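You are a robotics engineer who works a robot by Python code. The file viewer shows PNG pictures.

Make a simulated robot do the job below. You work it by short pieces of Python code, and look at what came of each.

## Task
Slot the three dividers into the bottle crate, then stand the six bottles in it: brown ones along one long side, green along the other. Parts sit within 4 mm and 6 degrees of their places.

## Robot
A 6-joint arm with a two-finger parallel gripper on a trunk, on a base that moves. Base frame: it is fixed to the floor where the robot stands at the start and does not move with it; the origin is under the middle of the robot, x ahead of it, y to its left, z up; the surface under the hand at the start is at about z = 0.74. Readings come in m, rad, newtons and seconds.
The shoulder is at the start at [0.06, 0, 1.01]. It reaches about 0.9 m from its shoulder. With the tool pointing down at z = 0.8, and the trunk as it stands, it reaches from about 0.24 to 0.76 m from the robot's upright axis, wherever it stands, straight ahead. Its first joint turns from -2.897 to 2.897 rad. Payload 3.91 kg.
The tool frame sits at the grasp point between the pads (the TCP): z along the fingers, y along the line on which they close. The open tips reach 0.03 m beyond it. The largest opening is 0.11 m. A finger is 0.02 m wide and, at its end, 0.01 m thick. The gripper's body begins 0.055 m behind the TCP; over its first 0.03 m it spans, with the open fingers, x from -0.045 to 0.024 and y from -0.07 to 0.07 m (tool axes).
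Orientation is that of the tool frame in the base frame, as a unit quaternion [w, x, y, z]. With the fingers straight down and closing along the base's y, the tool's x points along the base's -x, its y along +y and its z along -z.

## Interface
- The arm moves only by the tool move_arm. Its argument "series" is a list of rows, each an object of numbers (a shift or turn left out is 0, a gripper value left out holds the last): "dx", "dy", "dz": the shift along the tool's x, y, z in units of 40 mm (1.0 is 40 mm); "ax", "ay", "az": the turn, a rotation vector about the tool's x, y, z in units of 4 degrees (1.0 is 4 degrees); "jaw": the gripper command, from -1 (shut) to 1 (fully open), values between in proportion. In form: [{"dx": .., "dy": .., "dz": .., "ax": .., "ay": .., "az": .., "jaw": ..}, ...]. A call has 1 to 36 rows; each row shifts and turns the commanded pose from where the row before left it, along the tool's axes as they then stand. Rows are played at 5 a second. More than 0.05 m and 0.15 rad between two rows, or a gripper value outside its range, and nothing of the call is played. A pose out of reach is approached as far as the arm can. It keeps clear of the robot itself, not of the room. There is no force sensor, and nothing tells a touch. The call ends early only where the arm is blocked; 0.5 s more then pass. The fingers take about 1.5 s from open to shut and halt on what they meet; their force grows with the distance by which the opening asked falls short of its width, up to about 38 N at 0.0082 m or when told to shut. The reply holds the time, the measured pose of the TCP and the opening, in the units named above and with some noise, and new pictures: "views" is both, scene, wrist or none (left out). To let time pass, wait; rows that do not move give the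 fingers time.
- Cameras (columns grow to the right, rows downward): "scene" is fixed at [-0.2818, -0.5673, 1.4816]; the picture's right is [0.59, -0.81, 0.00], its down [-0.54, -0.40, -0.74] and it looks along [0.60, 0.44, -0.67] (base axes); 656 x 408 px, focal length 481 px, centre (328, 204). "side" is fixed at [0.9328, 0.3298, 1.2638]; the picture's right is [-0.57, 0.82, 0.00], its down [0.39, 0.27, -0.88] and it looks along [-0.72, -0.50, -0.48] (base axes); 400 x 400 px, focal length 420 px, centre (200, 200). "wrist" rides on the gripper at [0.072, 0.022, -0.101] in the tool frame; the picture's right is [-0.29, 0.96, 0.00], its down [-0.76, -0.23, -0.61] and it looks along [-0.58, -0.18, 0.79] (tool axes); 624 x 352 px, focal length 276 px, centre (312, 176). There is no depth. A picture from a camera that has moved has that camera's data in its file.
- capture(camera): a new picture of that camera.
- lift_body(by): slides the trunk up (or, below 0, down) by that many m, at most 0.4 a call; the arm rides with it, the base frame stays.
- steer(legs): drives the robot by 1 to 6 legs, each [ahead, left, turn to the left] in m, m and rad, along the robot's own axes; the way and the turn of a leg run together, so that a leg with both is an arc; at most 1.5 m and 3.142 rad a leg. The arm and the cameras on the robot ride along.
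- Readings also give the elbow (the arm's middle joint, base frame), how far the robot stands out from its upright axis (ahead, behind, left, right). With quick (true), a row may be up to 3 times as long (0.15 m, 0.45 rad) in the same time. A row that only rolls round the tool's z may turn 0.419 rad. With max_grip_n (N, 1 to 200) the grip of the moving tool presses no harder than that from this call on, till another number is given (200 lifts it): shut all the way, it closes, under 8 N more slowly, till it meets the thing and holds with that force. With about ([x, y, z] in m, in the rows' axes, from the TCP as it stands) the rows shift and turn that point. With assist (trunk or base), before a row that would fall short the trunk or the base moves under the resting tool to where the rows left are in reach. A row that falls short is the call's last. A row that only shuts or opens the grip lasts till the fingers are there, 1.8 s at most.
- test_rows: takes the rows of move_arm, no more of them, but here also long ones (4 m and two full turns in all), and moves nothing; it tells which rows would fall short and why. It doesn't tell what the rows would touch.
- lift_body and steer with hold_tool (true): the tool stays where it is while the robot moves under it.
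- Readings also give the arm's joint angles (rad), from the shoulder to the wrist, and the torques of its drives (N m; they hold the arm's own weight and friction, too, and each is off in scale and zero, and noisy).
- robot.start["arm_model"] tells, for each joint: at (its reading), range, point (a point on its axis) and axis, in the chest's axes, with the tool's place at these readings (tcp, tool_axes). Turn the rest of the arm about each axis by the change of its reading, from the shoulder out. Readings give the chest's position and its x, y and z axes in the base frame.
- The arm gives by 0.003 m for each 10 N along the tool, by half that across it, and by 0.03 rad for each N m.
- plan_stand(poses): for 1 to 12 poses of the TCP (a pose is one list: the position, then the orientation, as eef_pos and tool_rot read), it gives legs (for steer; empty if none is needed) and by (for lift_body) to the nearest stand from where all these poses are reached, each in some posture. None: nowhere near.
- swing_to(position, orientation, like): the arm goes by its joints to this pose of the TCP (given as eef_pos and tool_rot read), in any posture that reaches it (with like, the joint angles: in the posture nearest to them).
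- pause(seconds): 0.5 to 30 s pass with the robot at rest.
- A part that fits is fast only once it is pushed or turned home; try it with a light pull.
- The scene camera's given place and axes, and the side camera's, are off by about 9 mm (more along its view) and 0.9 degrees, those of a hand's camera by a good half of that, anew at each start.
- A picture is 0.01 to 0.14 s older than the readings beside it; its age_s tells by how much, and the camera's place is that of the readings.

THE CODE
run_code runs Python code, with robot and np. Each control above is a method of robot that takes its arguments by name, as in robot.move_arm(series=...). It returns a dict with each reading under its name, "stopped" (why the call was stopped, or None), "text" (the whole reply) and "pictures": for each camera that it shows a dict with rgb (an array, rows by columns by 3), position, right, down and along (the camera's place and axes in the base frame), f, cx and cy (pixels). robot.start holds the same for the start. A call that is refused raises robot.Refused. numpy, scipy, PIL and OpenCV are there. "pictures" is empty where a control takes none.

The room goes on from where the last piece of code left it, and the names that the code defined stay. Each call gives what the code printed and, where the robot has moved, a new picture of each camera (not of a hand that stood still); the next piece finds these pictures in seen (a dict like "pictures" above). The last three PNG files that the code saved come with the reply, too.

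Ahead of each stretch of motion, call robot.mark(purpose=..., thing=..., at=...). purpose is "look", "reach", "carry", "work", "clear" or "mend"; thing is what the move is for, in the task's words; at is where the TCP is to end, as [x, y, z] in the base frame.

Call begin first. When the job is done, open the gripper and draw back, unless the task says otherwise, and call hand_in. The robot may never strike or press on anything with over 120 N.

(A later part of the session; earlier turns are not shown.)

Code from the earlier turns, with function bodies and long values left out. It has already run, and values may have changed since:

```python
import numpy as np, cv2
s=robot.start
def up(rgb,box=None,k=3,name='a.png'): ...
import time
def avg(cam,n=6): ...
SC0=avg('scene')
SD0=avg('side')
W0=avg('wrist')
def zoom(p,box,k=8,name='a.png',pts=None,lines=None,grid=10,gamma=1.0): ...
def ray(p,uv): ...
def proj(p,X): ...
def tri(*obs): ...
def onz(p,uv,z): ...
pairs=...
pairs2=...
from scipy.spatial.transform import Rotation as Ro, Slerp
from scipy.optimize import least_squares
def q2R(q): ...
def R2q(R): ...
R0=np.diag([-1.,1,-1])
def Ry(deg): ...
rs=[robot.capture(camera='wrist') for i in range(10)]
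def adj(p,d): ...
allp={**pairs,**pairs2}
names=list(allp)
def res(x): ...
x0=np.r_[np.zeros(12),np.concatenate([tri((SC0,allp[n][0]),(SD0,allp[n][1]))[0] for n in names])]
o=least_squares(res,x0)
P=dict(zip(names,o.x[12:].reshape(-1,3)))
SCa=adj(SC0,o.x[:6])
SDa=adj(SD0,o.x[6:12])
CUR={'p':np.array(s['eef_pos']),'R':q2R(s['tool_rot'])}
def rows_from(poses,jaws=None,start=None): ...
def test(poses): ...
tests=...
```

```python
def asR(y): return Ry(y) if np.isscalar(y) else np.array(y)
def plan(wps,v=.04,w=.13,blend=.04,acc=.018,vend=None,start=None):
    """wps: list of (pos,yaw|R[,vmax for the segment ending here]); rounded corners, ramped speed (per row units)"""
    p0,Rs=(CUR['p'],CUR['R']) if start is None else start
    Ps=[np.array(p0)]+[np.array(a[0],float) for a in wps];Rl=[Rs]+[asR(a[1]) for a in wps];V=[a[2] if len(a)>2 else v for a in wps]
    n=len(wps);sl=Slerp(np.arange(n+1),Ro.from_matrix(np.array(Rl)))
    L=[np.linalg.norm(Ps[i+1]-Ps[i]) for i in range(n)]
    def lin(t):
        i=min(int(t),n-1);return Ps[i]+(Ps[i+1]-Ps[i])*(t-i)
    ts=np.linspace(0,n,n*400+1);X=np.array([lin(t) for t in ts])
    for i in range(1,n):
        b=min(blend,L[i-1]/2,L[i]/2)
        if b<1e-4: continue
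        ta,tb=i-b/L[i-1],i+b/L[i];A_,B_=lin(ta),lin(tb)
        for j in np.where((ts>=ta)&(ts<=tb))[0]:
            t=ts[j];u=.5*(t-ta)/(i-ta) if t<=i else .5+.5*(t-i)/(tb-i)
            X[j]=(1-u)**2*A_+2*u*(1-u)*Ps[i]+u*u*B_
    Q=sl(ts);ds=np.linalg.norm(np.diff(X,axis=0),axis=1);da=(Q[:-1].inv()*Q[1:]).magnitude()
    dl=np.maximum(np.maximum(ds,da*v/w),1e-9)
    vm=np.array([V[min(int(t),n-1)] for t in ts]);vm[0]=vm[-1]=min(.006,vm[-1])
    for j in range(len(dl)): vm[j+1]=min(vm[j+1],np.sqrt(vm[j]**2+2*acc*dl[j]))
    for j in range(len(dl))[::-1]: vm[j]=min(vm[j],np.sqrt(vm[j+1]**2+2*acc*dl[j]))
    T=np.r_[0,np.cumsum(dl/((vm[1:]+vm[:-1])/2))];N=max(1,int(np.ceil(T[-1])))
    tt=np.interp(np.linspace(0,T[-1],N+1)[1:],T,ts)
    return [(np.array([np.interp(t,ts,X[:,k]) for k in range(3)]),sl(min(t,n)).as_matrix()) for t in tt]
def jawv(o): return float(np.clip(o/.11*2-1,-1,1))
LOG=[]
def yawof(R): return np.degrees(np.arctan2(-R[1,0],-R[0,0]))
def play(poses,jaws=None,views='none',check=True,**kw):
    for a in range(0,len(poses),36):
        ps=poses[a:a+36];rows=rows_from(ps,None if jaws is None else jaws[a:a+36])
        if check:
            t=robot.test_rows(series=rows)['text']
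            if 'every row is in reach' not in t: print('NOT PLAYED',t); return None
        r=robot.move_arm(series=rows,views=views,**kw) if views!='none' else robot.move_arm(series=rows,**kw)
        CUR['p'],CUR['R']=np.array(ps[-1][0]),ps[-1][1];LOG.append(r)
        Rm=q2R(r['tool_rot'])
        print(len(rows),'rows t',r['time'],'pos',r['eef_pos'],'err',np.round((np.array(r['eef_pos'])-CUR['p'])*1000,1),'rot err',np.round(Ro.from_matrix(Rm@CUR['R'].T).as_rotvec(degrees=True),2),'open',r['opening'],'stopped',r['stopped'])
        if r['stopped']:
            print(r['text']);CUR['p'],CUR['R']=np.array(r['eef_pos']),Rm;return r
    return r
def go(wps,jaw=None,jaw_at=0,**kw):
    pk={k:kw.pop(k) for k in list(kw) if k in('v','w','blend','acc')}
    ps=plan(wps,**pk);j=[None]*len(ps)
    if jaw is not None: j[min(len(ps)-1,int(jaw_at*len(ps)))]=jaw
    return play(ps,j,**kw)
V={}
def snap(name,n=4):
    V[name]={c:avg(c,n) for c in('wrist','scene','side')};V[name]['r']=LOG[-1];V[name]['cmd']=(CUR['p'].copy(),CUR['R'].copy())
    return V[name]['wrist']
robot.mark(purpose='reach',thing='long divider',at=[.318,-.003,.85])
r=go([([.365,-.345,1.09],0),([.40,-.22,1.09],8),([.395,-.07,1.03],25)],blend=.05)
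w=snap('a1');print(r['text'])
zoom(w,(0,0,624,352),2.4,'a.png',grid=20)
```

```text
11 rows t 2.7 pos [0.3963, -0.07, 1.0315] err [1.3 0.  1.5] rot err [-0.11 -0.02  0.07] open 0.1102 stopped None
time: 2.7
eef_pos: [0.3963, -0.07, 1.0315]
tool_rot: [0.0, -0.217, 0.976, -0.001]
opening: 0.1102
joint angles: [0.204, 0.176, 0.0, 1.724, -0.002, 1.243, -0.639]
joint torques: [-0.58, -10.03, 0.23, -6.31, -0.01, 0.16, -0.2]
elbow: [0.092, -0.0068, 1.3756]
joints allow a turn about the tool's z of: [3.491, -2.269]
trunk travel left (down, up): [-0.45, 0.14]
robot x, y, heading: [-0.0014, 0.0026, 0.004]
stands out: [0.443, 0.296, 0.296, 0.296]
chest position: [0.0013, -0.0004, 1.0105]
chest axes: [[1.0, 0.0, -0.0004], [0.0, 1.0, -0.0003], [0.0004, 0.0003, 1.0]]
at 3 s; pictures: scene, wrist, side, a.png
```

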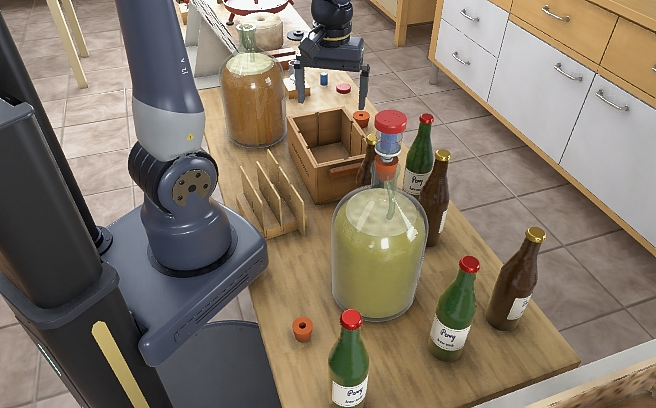

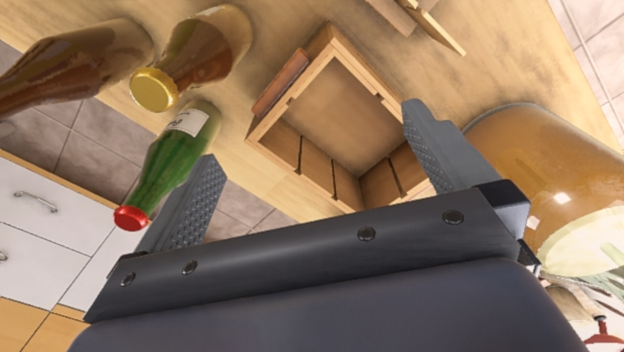

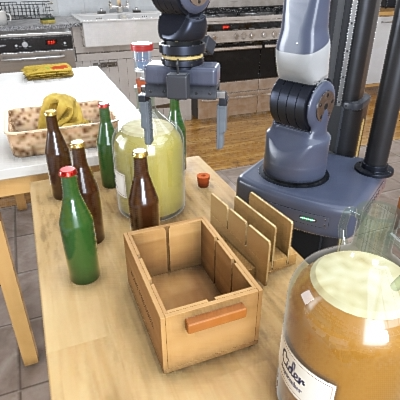

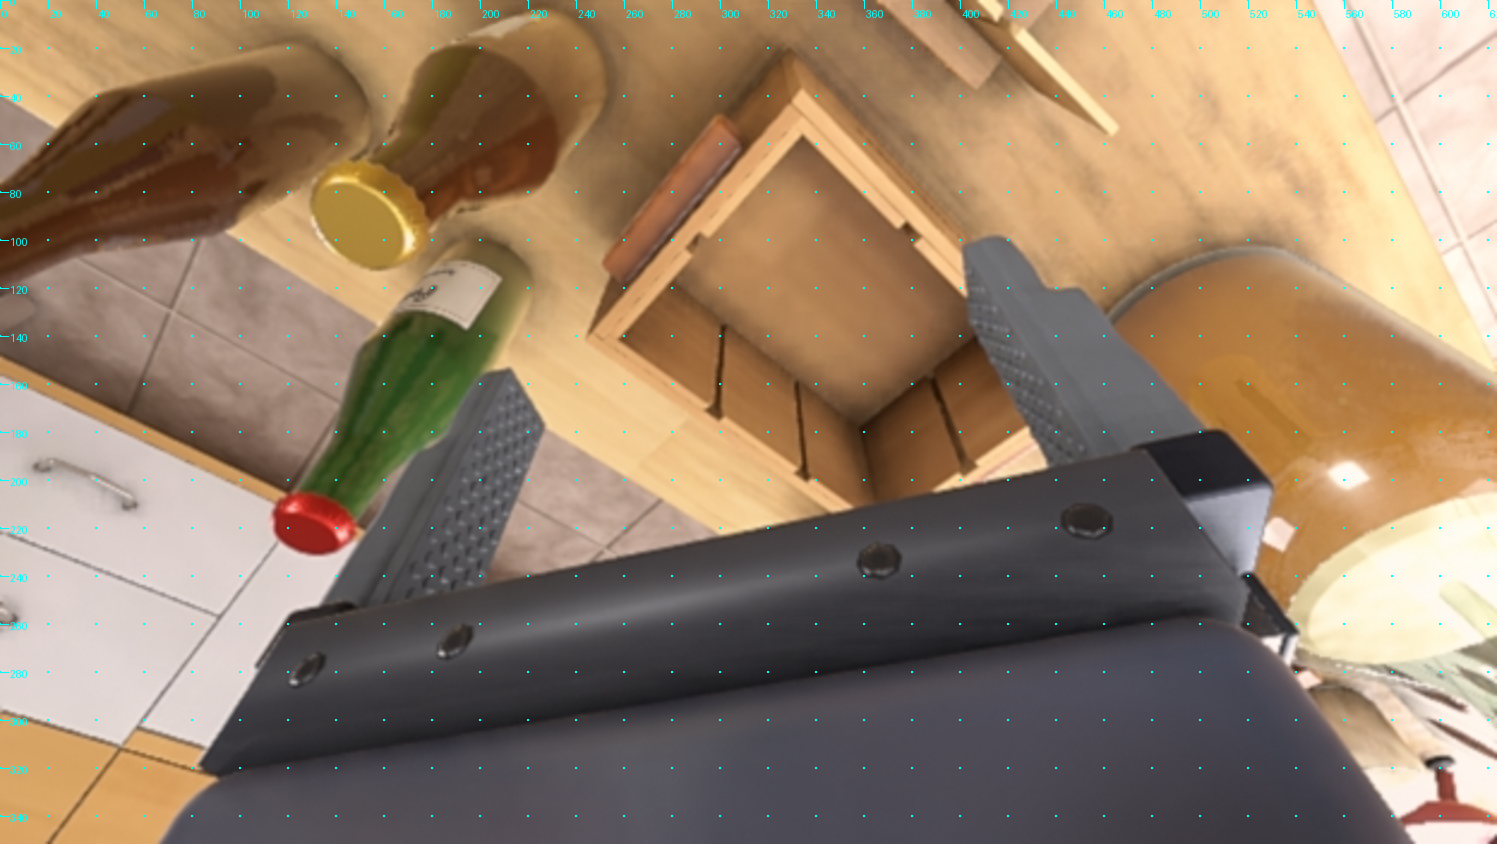

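```python
for nm,p,r_ in(('0',W0,s),('a1',w,r)):
    R=q2R(r_['tool_rot']);print(p['position'],R.T@(p['position']-r_['eef_pos']),R.T@p['along'],R.T@p['right'])
print(robot.capture(camera='wrist')['text'])
for n in('A','B','C','L+','b1','b2'): print(n,proj(w,P[n]))
zoom(w,(235,10,445,225),6.5,'a.png')
zoom(w,(340,0,480,70),8,'b.png')
```

```text
[ 0.2441 -0.3285  1.1357] [ 0.0713  0.0203 -0.0993] [-0.5817 -0.1769  0.7939] [-0.2922  0.9563 -0.0011]
[ 0.3215 -0.0805  1.1321] [ 0.0722  0.022  -0.1006] [-0.5814 -0.1765  0.7942] [-0.2909  0.9568 -0.0003]
taken
A [466.2469 168.2281]
B [371.545  229.6269]
C [339.769   35.7689]
L+ [477.5945  52.1048]
b1 [149.2158  90.7245]
b2 [-57.7166 111.321 ]
at 3 s; pictures: a.png, b.png
```

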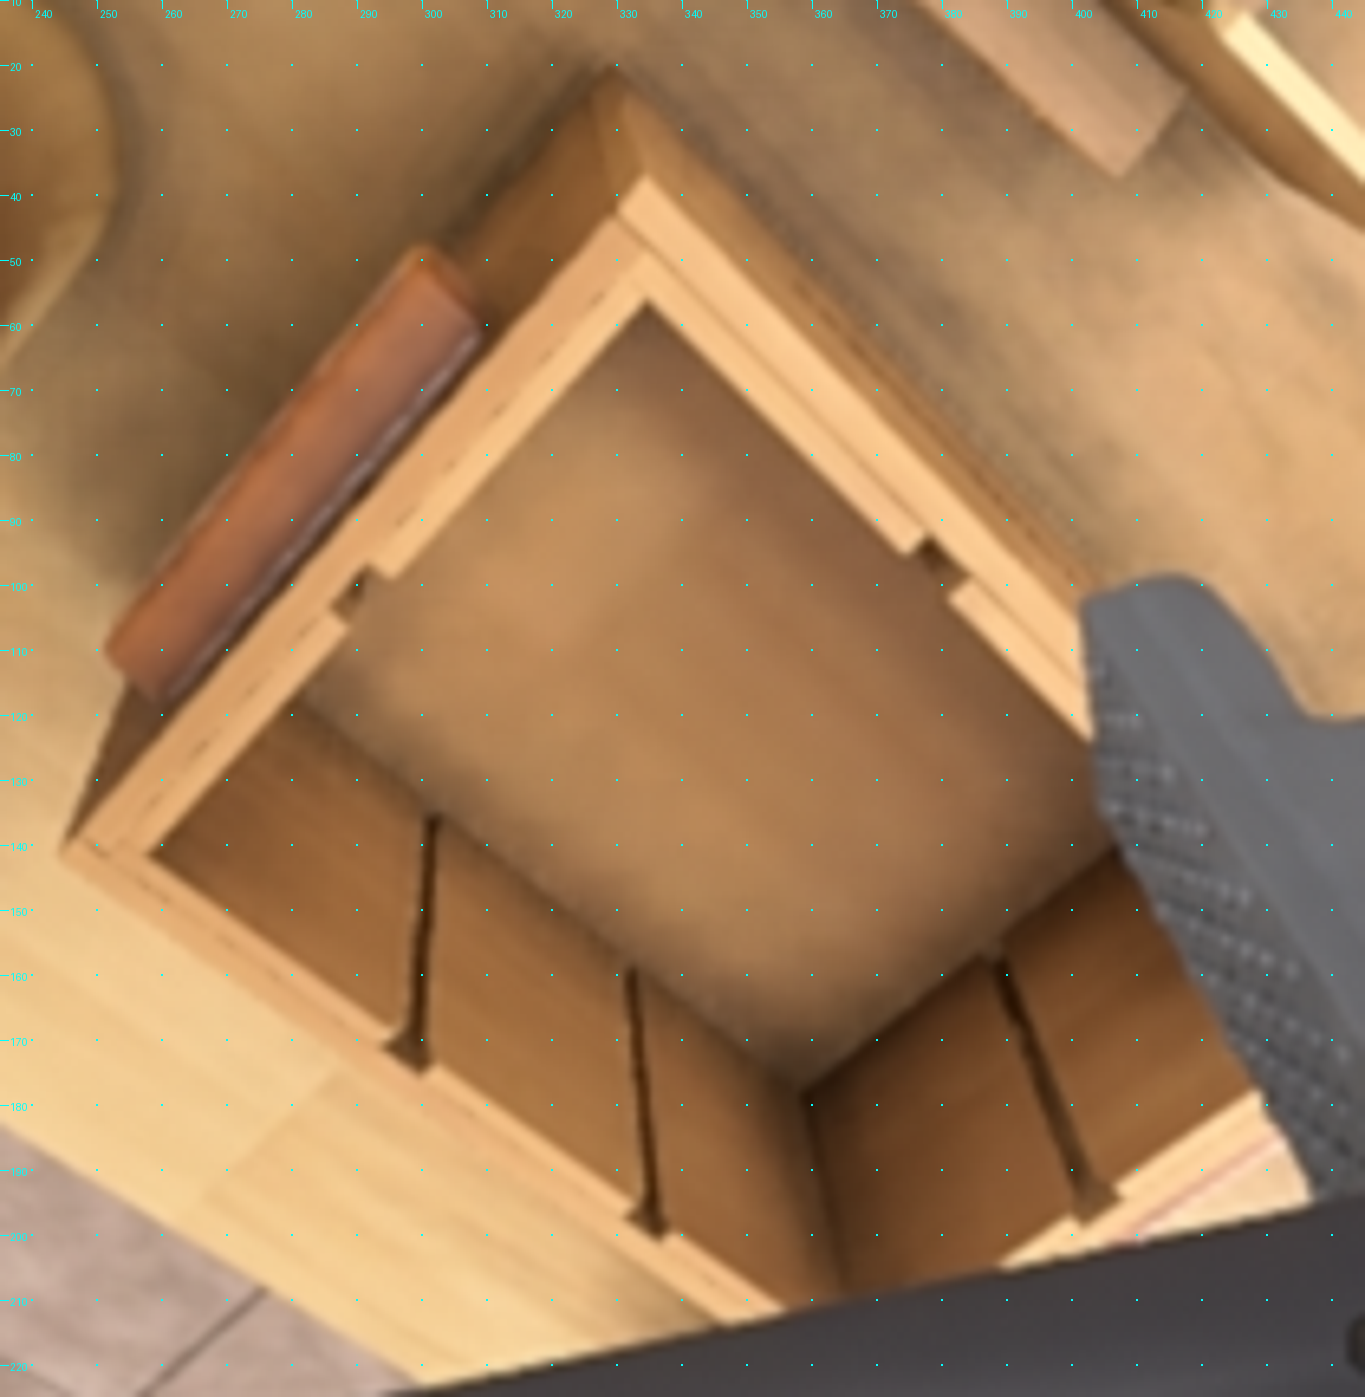

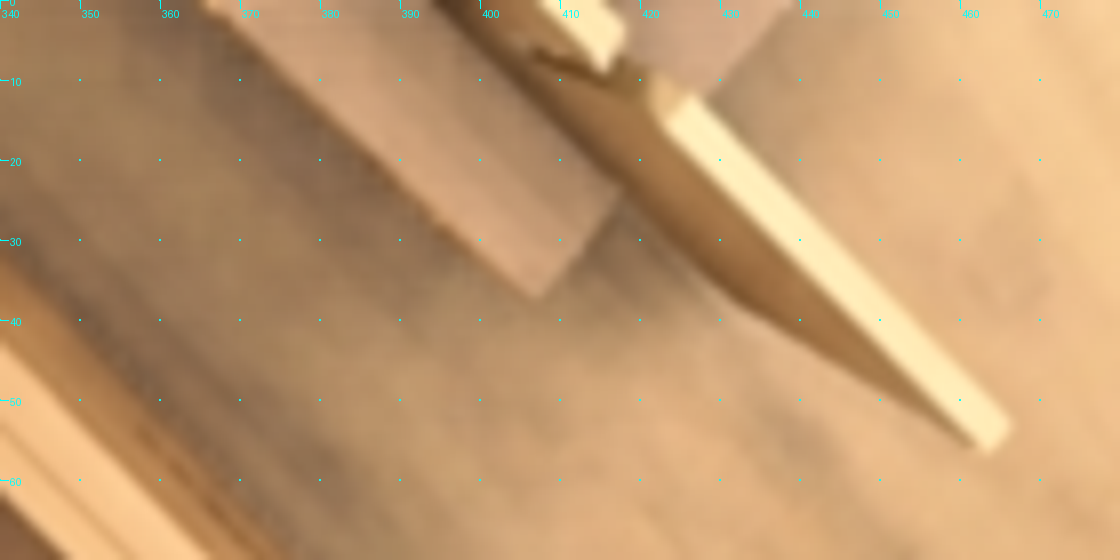

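```python
for i in range(4):
    c=robot.capture(camera='wrist');p=c['pictures']['wrist'];print(p['position'],p['along'],p['age_s'],c['taken']);time.sleep(.3)
print(seen['wrist']['position'],seen['wrist']['along'])
t=robot.test_rows(series=[{'dx':0}]);print(t)
am=s['arm_model']
def fk(q,r_=None):
    T=np.eye(4)
    for i in range(7):
        a=np.array(am['axis'][i]);
        if np.linalg.norm(a)<.5: continue
        a=a/np.linalg.norm(a);pt=np.array(am['point'][i]);Rr=Ro.from_rotvec(a*(q[i]-am['at'][i])).as_matrix()
        M=np.eye(4);M[:3,:3]=Rr;M[:3,3]=pt-Rr@pt;T=T@M
    p=T[:3,:3]@am['tcp']+T[:3,3];R=T[:3,:3]@np.array(am['tool_axes']).T
    if r_ is not None:
        C=np.array(r_['chest axes']).T;p=C@p+r_['chest position'];R=C@R
    return p,R
print(fk(s['joint angles'],s)[0],fk(r['joint angles'],r)[0],r['joint angles'],r['tool_rot'])
```

```text
[ 0.3215 -0.0805  1.1321] [ 0.6018  0.0849 -0.7941] 0.047 
[ 0.3215 -0.0805  1.1321] [ 0.6018  0.0849 -0.7941] 0.047 
[ 0.3215 -0.0805  1.1321] [ 0.6018  0.0849 -0.7941] 0.047 
[ 0.3215 -0.0805  1.1321] [ 0.6018  0.0849 -0.7941] 0.047 
[ 0.3215 -0.0805  1.1321] [ 0.6018  0.0849 -0.7941]
{'stopped': None, 'text': 'every row is in reach', 'every row is in reach': '', 'pictures': {}}
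[ 0.3154 -0.3478  1.036 ] [ 0.396  -0.0698  1.0323] [0.204, 0.176, 0.0, 1.724, -0.002, 1.243, -0.639] [0.0, -0.217, 0.976, -0.001]
at 3 s; pictures: scene, wrist, side
```

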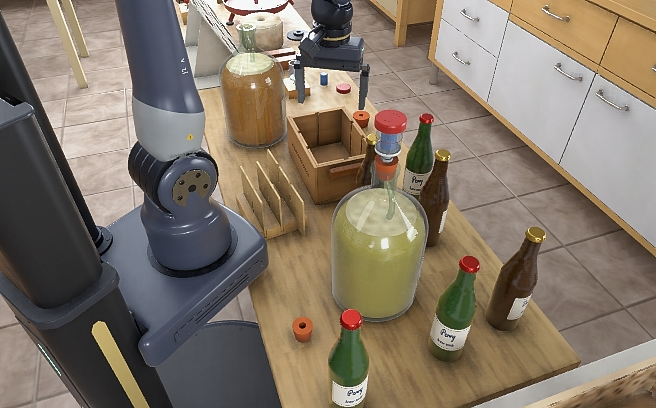

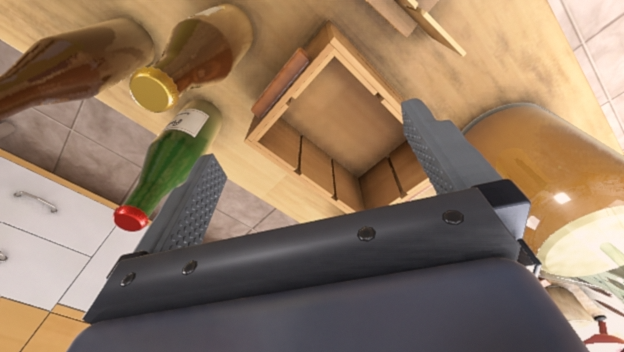

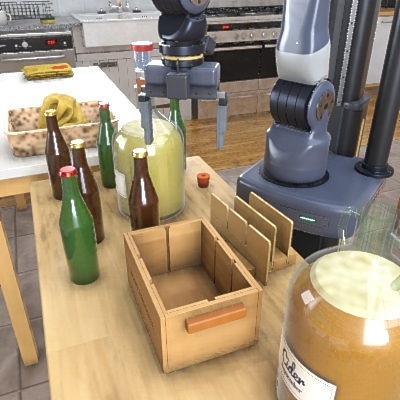

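```python
CT=np.array([.0721,.0218,-.1006])
Rm=q2R(r['tool_rot']);CA=np.array([Rm.T@w['right'],Rm.T@w['down'],Rm.T@w['along']]).T
def wcam(p,R):
    A=R@CA;return dict(position=np.array(p)+R@CT,right=A[:,0],down=A[:,1],along=A[:,2],f=w['f'],cx=312.,cy=176.)
for c in ([.31,-.035,.98],[.30,-.03,.97]):
    k=wcam(c,Ry(58));print({n:proj(k,P[n]).round().tolist() for n in('A','B','C','L+','L-','S1+','S1-','S2+','S2-')})
r=go([([.305,-.035,.98],58)])
w=snap('a2');zoom(w,(0,0,624,352),2.4,'a.png',grid=20)
R=q2R(r['tool_rot']);print(R.T@(w['position']-r['eef_pos']),fk(r['joint angles'],r)[0],r['chest position'])
```

```text
{'A': [319.0, 265.0], 'B': [217.0, 281.0], 'C': [258.0, 121.0], 'L+': [363.0, 189.0], 'L-': [286.0, -20.0], 'S1+': [391.0, 155.0], 'S1-': [353.0, 7.0], 'S2+': [430.0, 143.0], 'S2-': [405.0, -11.0]}
{'A': [311.0, 273.0], 'B': [209.0, 289.0], 'C': [245.0, 130.0], 'L+': [354.0, 198.0], 'L-': [270.0, -11.0], 'S1+': [382.0, 164.0], 'S1-': [339.0, 15.0], 'S2+': [421.0, 152.0], 'S2-': [393.0, -3.0]}
7 rows t 4.6 pos [0.3062, -0.0339, 0.9783] err [ 1.2  1.1 -1.7] rot err [-0.26 -0.01 -0.1 ] open 0.1102 stopped None
[ 0.0722  0.0211 -0.1003] [ 0.3077 -0.0337  0.9803] [0.0009, -0.0003, 1.0105]
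at 5 s; pictures: scene, wrist, side, a.png
```

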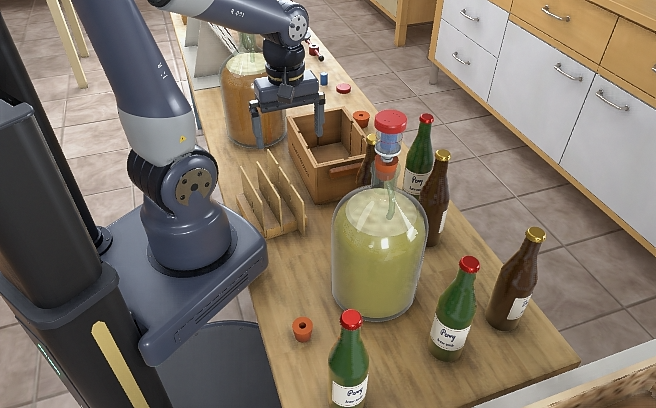

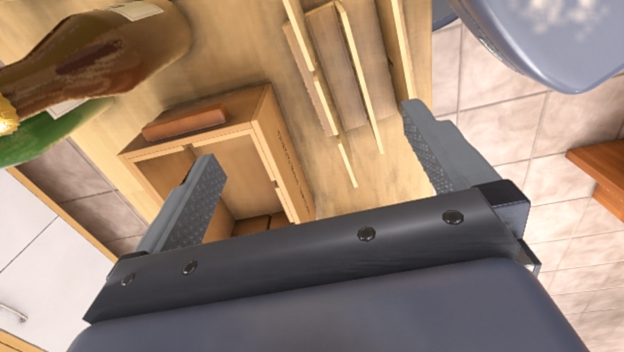

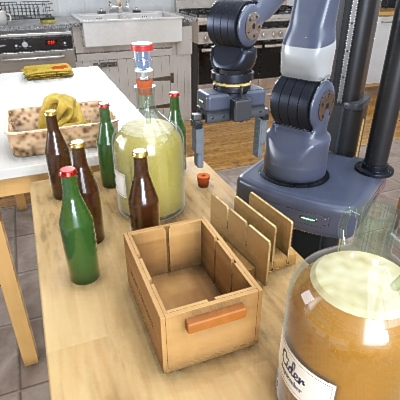

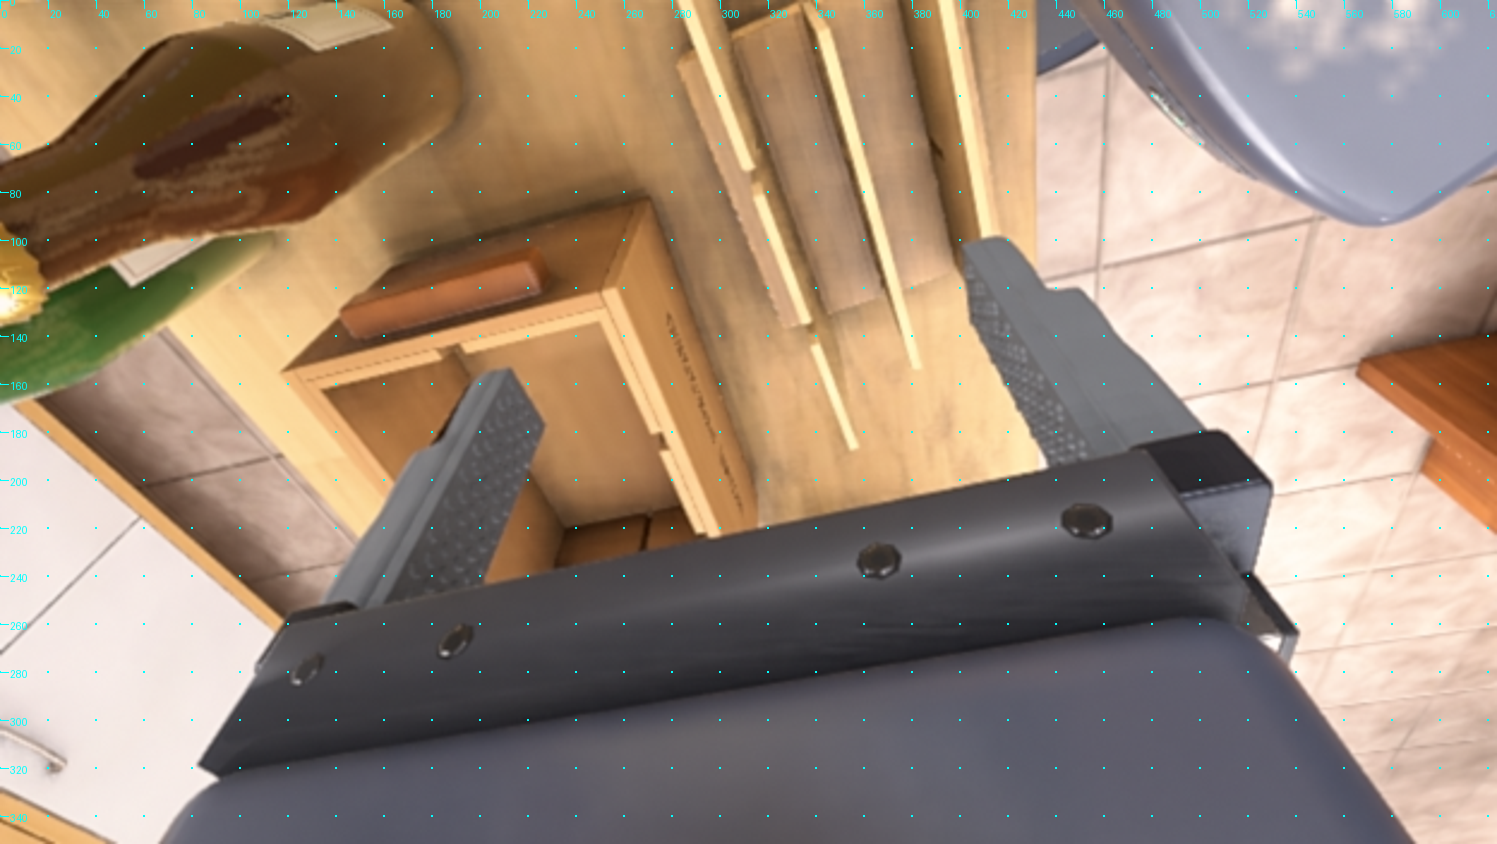

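```python
zoom(w,(270,0,440,195),7,'a.png')
zoom(w,(105,75,325,245),6.5,'b.png')
zoom(w,(380,90,480,200),10,'c.png',gamma=.8)
```

```text
at 5 s; pictures: a.png, b.png, c.png
```

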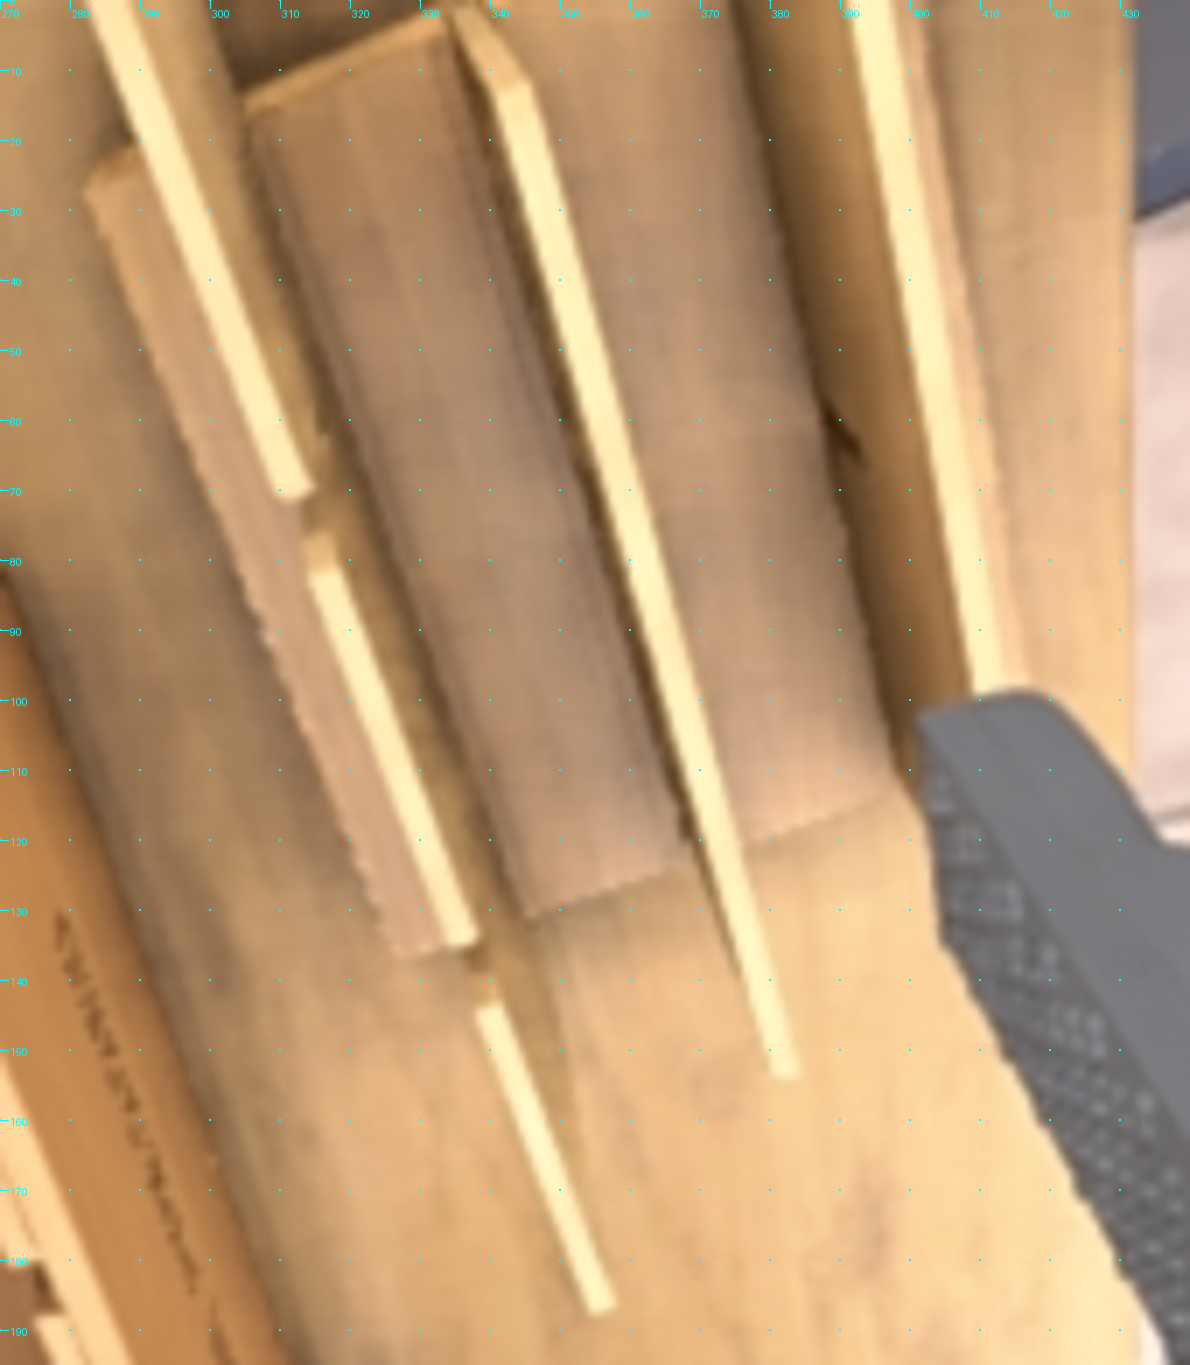

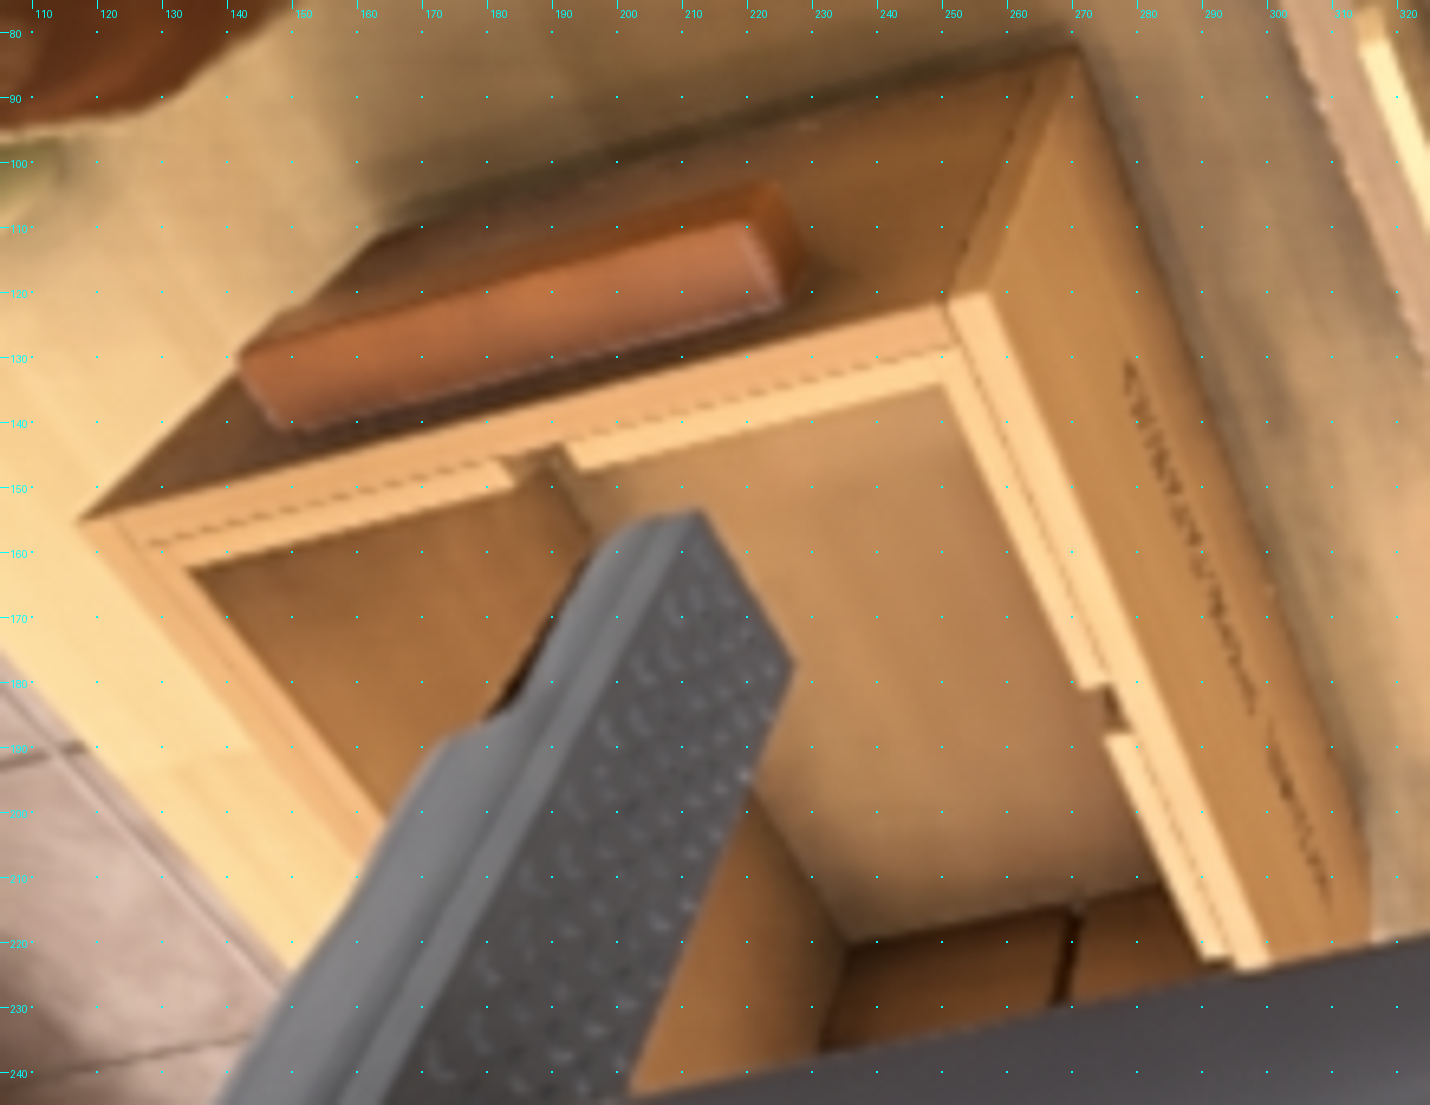

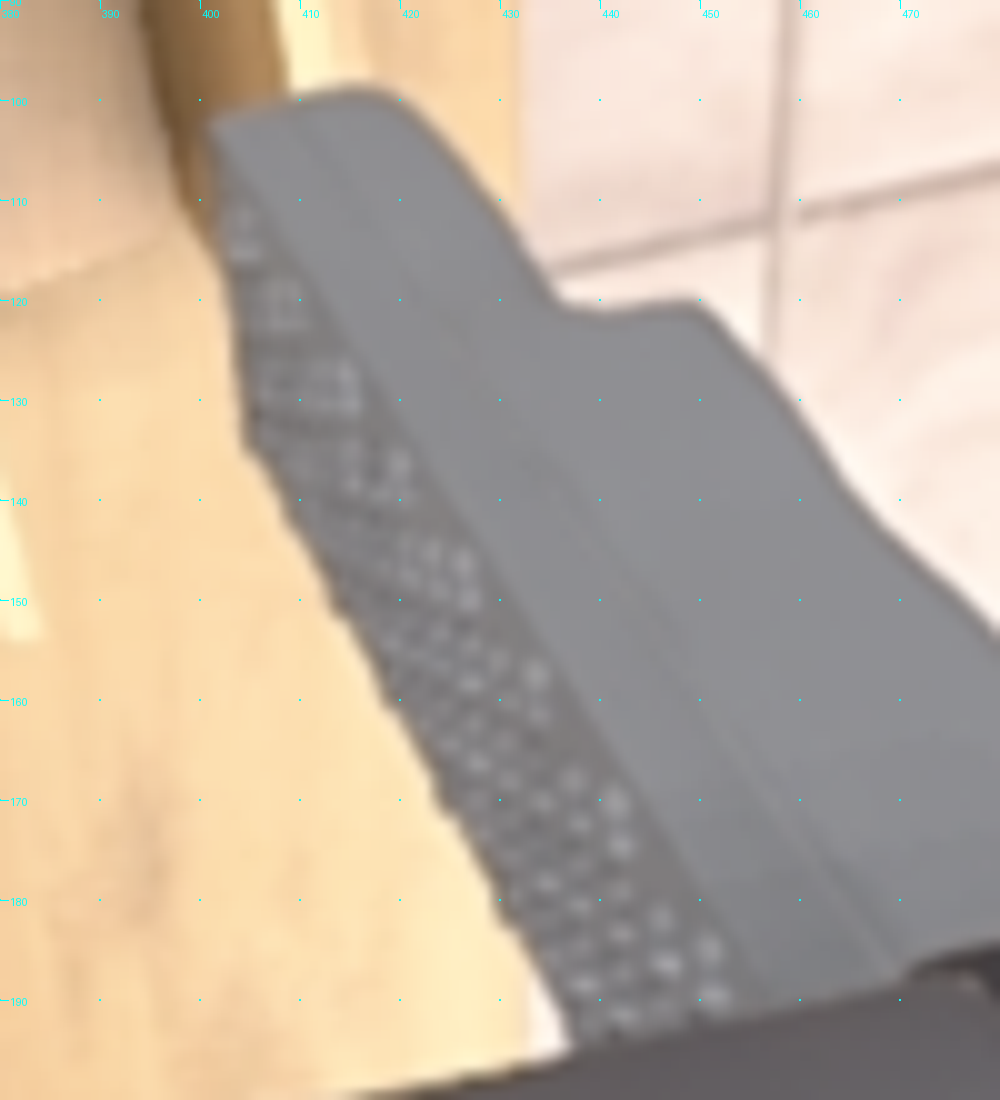

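```python
def tool_est(name):
    v=V[name];r_=v['r'];p=v['wrist']
    Rc=np.array([p['right'],p['down'],p['along']]).T@CA.T
    R=Ro.from_matrix(np.array([Rc,q2R(r_['tool_rot'])])).mean().as_matrix()
    pos=(np.array(r_['eef_pos'])+p['position']-R@CT)/2
    return pos,R
V['0']={'wrist':W0,'r':s,'scene':SC0,'side':SD0}
U_,_,Vt=np.linalg.svd(CA);CA=U_@Vt
def cr(n):
    return n
# model points: ('cr',fu,fv,z) with lambdas of the parameter dict
def crp(m,u,v,z):
    c,s_=np.cos(m['ca']),np.sin(m['ca']);return np.array([m['cx']+u*c-v*s_,m['cy']+u*s_+v*c,z])
def dvp(m,k,u):
    return np.array([m[k+'x']+u*np.cos(m[k+'a']),m[k+'y']+u*np.sin(m[k+'a']),m['dz']])
def model(m):
    M={}
    for n,(a,b) in dict(A=(1,1),B=(1,-1),C=(-1,1),D=(-1,-1)).items():
        M[n+'o']=crp(m,a*m['Lo'],b*m['Wo'],m['H']);M[n+'i']=crp(m,a*m['Li'],b*m['Wi'],m['H'])
        M[n+'f']=crp(m,a*m['Li'],b*m['Wi'],m['F']);M[n+'b']=crp(m,a*m['Lo'],b*m['Wo'],m['T'])
    for a,an in((1,'+'),(-1,'-')):
        for g,gn in((1,'+'),(-1,'-')):
            M['em'+an+gn]=crp(m,a*m['Li'],g*m['g'],m['H']);M['eb'+an+gn]=crp(m,a*(m['Li']+m['d']),g*m['g'],m['H'])
            for b,bn in((1,'+'),(-1,'-')):
                M['sm'+bn+an+gn]=crp(m,a*m['c']+g*m['g'],b*m['Wi'],m['H']);M['sb'+bn+an+gn]=crp(m,a*m['c']+g*m['g'],b*(m['Wi']+m['d']),m['H'])
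            M['Ls'+an+gn]=dvp(m,'L',a*m['c']+g*m['sg'])
        M['L'+an]=dvp(m,'L',a*m['Lh'])
        for k in('S1','S2'): M[k+an]=dvp(m,k,a*m['Sh'])
    for k in FREE: M[k]=np.array([m[k+'_x'],m[k+'_y'],m[k+'_z']])
    for k in BOT: M[k]=np.array([m[k+'_x'],m[k+'_y'],m['bz']])
    return M
FREE=['rk','air','bung'];BOT=['b1','b2','b3','g1','g2','g3']
m0=dict(cx=.494,cy=.001,ca=np.radians(56),Lo=.112,Wo=.077,Li=.1,Wi=.065,H=.85,F=.75,T=.74,g=.005,d=.005,c=.034,sg=.005,Lh=.1,Sh=.068,dz=.845,bz=.965,
 Lx=.318,Ly=-.003,La=1.09,S1x=.284,S1y=.014,S1a=1.09,S2x=.251,S2y=.033,S2a=1.09,fw=.01,fz=.03,k1=0.)
P['rk']=np.array([.36,.04,.76]);P['g3']=np.array([.526,-.215,.965])
for k in FREE: m0.update({k+'_x':P[k][0],k+'_y':P[k][1],k+'_z':P[k][2]})
for k in BOT: m0.update({k+'_x':P[k][0],k+'_y':P[k][1]})
OBS={'a1':{'Co':(334.5,36.9),'Ci':(334.5,55.8),'Do':(243.9,141.5),'Di':(257.8,141.2),'em-+':(295,99.2),'em--':(288.8,106.2),'eb-+':(291.8,96.8),'eb--':(285.8,103.4),
 'sm+--':(374.7,95.5),'sm+-+':(380.8,102),'sb+--':(377.9,92.5),'sb+-+':(384.2,98.9),'sb---':(293.9,171.2),'sb--+':(299.6,175.2),'sb-+-':(331.3,197.2),'sb-++':(336.5,200.9),
 'eb+-':(401.6,198.5),'eb++':(408.1,194.3),'Bf':(358.5,178.8),'Cb':(329.2,20),'L+':(465,55),'Ls++':(425,13.5),'Ls+-':(417.1,6.9),'rk':(407.1,37.3)},
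'a2':{'Co':(257,119.8),'Ci':(250.1,133.8),'Do':(117,155.2),'Di':(133.5,162.4),'em-+':(194.2,147.5),'em--':(184.5,149.9),'eb-+':(191.6,143.2),'eb--':(181.9,145.6),
 'sm+--':(271.5,181),'sm+-+':(274.8,188.2),'sb+--':(275.9,180.2),'sb+-+':(279.3,187.6),'sm++-':(290.2,222.5),'Bf':(235.2,220.4),'Cb':(270.7,83),
 'L+':(356,187.4),'Ls++':(339.7,143.7),'Ls+-':(335.9,134.7),'Ls-+':(316,81.4),'Ls--':(312.6,70.6),'S1+':(382.4,154),'S1-':(343.3,12.9),'rk':(326.7,136.9)},
'scene':{'Ao':(287.1,116.4),'Bo':(344.4,106.1),'Co':(314.8,167.9),'Ai':(292.5,118.3),'Bi':(341.9,109),'Ci':(317.1,163.5),'Cb':(315.3,204.8),'Bf':(340.9,141.9),'g3':(427,116.3)},
'side':{'Do':(123.3,233.6),'Co':(203.3,216.4),'Ao':(262.6,290.1),'Bo':(160.4,318.4),'Di':(131.4,235.3),'Ci':(201.4,220.3),'Ai':(251.9,286.6),'Bi':(166.4,310.6),'Bb':(164.3,373.6),'Ab':(257.9,342.9),'em+-':(206.7,298.9),'em++':(214.4,297.4),'g3':(68,169)}}
for k in ['L+','L-','S1+','S1-','S2+','S2-','b1','b2','b3','g1','g2','air','bung']:
    OBS['scene'][k]=allp[k][0];OBS['side'][k]=allp[k][1]
LINES=[('a2','L-','L+',(286.1,0)),('a2','S2-','S2+',(394.7,0)),('a2','S2-','S2+',(411.1,97.9))]
FING=[((1,1),.1102,(400.8,102.2)),((-1,1),.1102,(404.3,134.5)),((1,-1),.1102,(213.2,153.2)),((-1,-1),.1102,(227.5,177))]
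def projk(p,X,k1):
    X=np.asarray(X,float)-p['position'];z=X@p['along'];a=X@p['right']/z;b=X@p['down']/z;f=p['f']*(1+k1*(a*a+b*b))
    return np.stack([p['cx']+f*a,p['cy']+f*b],-1)
def wc(pos,R,h):
    A=R@Ro.from_rotvec(h[3:6]).as_matrix()@CA
    return dict(position=np.array(pos)+R@(CT+h[:3]),right=A[:,0],down=A[:,1],along=A[:,2],f=275.5,cx=312.,cy=176.)
EXTRA=[]
def solve(k1s=1e-4,verbose=True):
    global m0,H_,SCa,SDa,VC,VT,M_
    keys=list(m0);wv=[k for k in OBS if k not in('scene','side')];te={k:tool_est(k) for k in wv}
    def unpack(x):
        m=dict(zip(keys,x[:len(keys)]));y=x[len(keys):];h=y[:6];cams={'scene':adj(SC0,y[6:12]),'side':adj(SD0,y[12:18])};tl={}
        for i,k in enumerate(wv):
            d=y[18+6*i:24+6*i];tl[k]=(te[k][0]+d[:3],Ro.from_rotvec(d[3:]).as_matrix()@te[k][1]);cams[k]=wc(*tl[k],h)
        return m,y,h,cams,tl
    def res(x,show=False):
        m,y,h,cams,tl=unpack(x);M=model(m)
        r=[h[:3]/.004,h[3:]/.006,y[6:9]/.007,y[9:12]/.01,y[12:15]/.007,y[15:18]/.01,[m['k1']/k1s,(m['fw']-.01)/.001,(m['fz']-.03)/.001]]
        for i in range(len(wv)): r+=[y[18+6*i:21+6*i]/.0006,y[21+6*i:24+6*i]/.0015]
        for k,ob in OBS.items():
            for n,uv in ob.items():
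                e=projk(cams[k],M[n],m['k1'] if k in wv else 0)-uv;r.append(e/(.4 if k in wv else .6))
                if show and np.abs(e).max()>.9: print(k,n,e.round(1))
        for k,a,b,uv in LINES:
            pa,pb=proj(cams[k],M[a]),proj(cams[k],M[b]);t=(pb-pa)/np.linalg.norm(pb-pa);e=t[0]*(uv[1]-pa[1])-t[1]*(uv[0]-pa[0]);r.append([e/.4])
            if show: print('line',k,a,round(e,1))
        c0=wc(np.zeros(3),np.eye(3),h)
        for (a,b),op,uv in FING:
            e=projk(c0,[a*m['fw'],b*op/2,m['fz']],m['k1'])-uv;r.append(e/.7)
            if show: print('fing',a,b,e.round(1))
        for f in EXTRA: r.append(f(m,M,cams,tl,h,show))
        return np.concatenate(r)
    x0=np.r_[[m0[k] for k in keys],np.zeros(18+6*len(wv))]
    o=least_squares(res,x0,loss='soft_l1',f_scale=2,x_scale=.001)
    m,y,h,VC,VT=unpack(o.x);m0=m;H_=h;SCa,SDa=VC['scene'],VC['side'];M_=model(m)
    sd=np.sqrt(np.diag(np.linalg.pinv(o.jac.T@o.jac)))
    if verbose:
        res(o.x,True);print('cost',o.cost,len(o.fun))
        print(', '.join(f"{k}={np.degrees(m[k]):.2f}±{np.degrees(sd[i]):.2f}" if k.endswith('a') else f"{k}={m[k]*1000:.1f}±{sd[i]*1000:.1f}" for i,k in enumerate(keys)))
        print('hand',h,sd[len(keys):len(keys)+6]);print('fixed',y[6:18]);print('views',dict(zip(wv,(y[18:].reshape(-1,6)*1000).round(1).tolist())))
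solve(.1);solve()
```

```text
side Co [ 1.  -0.3]
line a2 L- -0.2
line a2 S2- -0.1
line a2 S2- 0.1
fing 1 1 [0.1 0.2]
fing -1 1 [-0.  -0.8]
fing 1 -1 [-0.3 -0.1]
fing -1 -1 [0.4 0.8]
cost 42.86910924408877 234
cx=492.1±1.5, cy=0.7±0.9, ca=56.28±0.19, Lo=112.3±0.7, Wo=77.7±0.5, Li=100.4±0.6, Wi=66.1±0.4, H=847.9±2.1, F=747.2±2.8, T=740.4±2.8, g=5.4±0.1, d=4.9±0.2, c=34.1±0.3, sg=5.1±0.2, Lh=101.7±0.7, Sh=69.2±0.5, dz=840.8±2.2, bz=963.0±1.9, Lx=315.8±0.7, Ly=-4.0±0.8, La=62.36±0.22, S1x=281.0±0.7, S1y=12.1±0.9, S1a=62.51±0.27, S2x=248.2±1.0, S2y=31.5±1.4, S2a=62.15±0.33, fw=9.7±0.2, fz=30.4±1.0, k1=-3.0±5.0, rk_x=366.4±1.3, rk_y=47.1±1.7, rk_z=764.0±4.1, air_x=242.9±2.7, air_y=-288.7±2.4, air_z=1124.0±1.8, bung_x=78.5±2.0, bung_y=-245.9±1.9, bung_z=768.1±3.0, b1_x=394.1±1.9, b1_y=-172.8±1.7, b2_x=428.0±2.2, b2_y=-307.3±2.1, b3_x=326.6±2.5, b3_y=-517.2±2.8, g1_x=209.1±2.3, g1_y=-460.0±2.6, g2_x=27.1±2.4, g2_y=-376.9±2.4, g3_x=525.5±2.3, g3_y=-219.8±2.0
hand [ 0.0053  0.0052 -0.0074  0.0014  0.0026 -0.0043] [0.0005 0.0005 0.0012 0.0025 0.0027 0.0031]
fixed [-0.0065 -0.0054  0.0082  0.0003 -0.0092  0.0145 -0.0022  0.0003 -0.0069  0.0011 -0.0065 -0.0092]
views {'a1': [-0.3, 0.3, -0.5, 0.1, 0.2, -0.4], 'a2': [0.4, -0.2, 0.5, -0.0, -0.0, 0.2]}
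scene S2- [0.2 0.9]
side Co [ 1.  -0.3]
line a2 L- -0.2
line a2 S2- -0.1
line a2 S2- 0.1
fing 1 1 [0.1 0.2]
fing -1 1 [-0.  -0.8]
fing 1 -1 [-0.3 -0.1]
fing -1 -1 [0.4 0.8]
cost 43.051975312580964 234
cx=492.1±1.4, cy=0.7±0.9, ca=56.28±0.19, Lo=112.3±0.7, Wo=77.7±0.5, Li=100.4±0.6, Wi=66.1±0.4, H=847.8±2.1, F=747.1±2.8, T=740.2±2.7, g=5.4±0.1, d=4.9±0.2, c=34.1±0.3, sg=5.1±0.2, Lh=101.7±0.7, Sh=69.2±0.5, dz=840.5±2.2, bz=962.8±1.8, Lx=315.8±0.7, Ly=-4.0±0.8, La=62.34±0.22, S1x=281.1±0.7, S1y=12.2±0.9, S1a=62.52±0.27, S2x=248.1±1.0, S2y=31.5±1.4, S2a=62.14±0.33, fw=9.7±0.2, fz=30.4±1.0, k1=-0.0±0.1, rk_x=366.5±1.3, rk_y=47.2±1.6, rk_z=763.6±4.0, air_x=242.8±2.7, air_y=-288.6±2.4, air_z=1123.8±1.8, bung_x=78.5±2.0, bung_y=-245.9±1.9, bung_z=767.9±3.0, b1_x=394.1±1.9, b1_y=-172.8±1.7, b2_x=428.0±2.2, b2_y=-307.3±2.1, b3_x=326.7±2.5, b3_y=-517.2±2.8, g1_x=209.1±2.3, g1_y=-460.0±2.6, g2_x=27.1±2.4, g2_y=-376.9±2.4, g3_x=525.4±2.3, g3_y=-219.8±2.0
hand [ 0.0053  0.0052 -0.0075  0.0013  0.0029 -0.0044] [0.0005 0.0005 0.0011 0.0025 0.0026 0.0031]
fixed [-0.0066 -0.0053  0.008   0.0003 -0.0093  0.0145 -0.0023  0.0003 -0.0071  0.001  -0.0066 -0.0091]
views {'a1': [-0.3, 0.3, -0.5, 0.1, 0.2, -0.3], 'a2': [0.4, -0.2, 0.5, -0.1, -0.1, 0.1]}
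at 5 s; pictures: none, as the robot has not moved
```

```python
m=m0
def hitplane(p,uv,k):
    o,d=ray(p,uv);n=np.array([-np.sin(m0[k+'a']),np.cos(m0[k+'a']),0]);c=dvp(m0,k,0);X=o+d*((c-o)@n)/(d@n)
    return round(((X-c)@np.array([n[1],-n[0],0]))*1000,1),round(X[2]*1000,1)
print('L bottom',hitplane(SCa,(304,234.5),'L'),hitplane(SDa,(264.5,286),'L'),'S',hitplane(SCa,(265.5,236.5),'S2'),hitplane(SDa,(287.5,263.5),'S2'),hitplane(SDa,(271.5,268.5),'S1'))
robot.mark(purpose='reach',thing='long divider',at=[m['Lx'],m['Ly'],.8405])
La=np.degrees(m['La'])
r=go([([m['Lx']-.0008,m['Ly']-.0004,.925],La),([m['Lx']-.0008,m['Ly']-.0004,.882],La)],jaw=jawv(.024),v=.022)
w=snap('a3');print(tool_est('a3')[0])
def overlay(name,box,k,fn,cam='wrist',names=None,gamma=1,extra=None):
    if cam=='wrist': c=VC[name] if name in VC else wc(*tool_est(name),H_)
    else: c=VC[cam]
    pts=[proj(c,M_[n]) for n in (names or M_) if (M_[n]-c['position'])@c['along']>0.02]
    if extra is not None: pts+=list(proj(c,np.array(extra)))
    zoom(V[name][cam],box,k,fn,pts=pts,gamma=gamma)
overlay('a3',(180,0,460,240),5,'a.png')
```

```text
L bottom (np.float64(-102.3), np.float64(746.8)) (np.float64(98.9), np.float64(739.1)) S (np.float64(-70.0), np.float64(744.1)) (np.float64(69.5), np.float64(744.1)) (np.float64(69.5), np.float64(744.2))
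6 rows t 6.3 pos [0.3157, -0.0054, 0.8812] err [ 0.7 -1.  -0.8] rot err [-0.1  -0.06 -0.33] open 0.024 stopped None
[ 0.3155 -0.0052  0.8812]
at 6 s; pictures: scene, wrist, side, a.png
```

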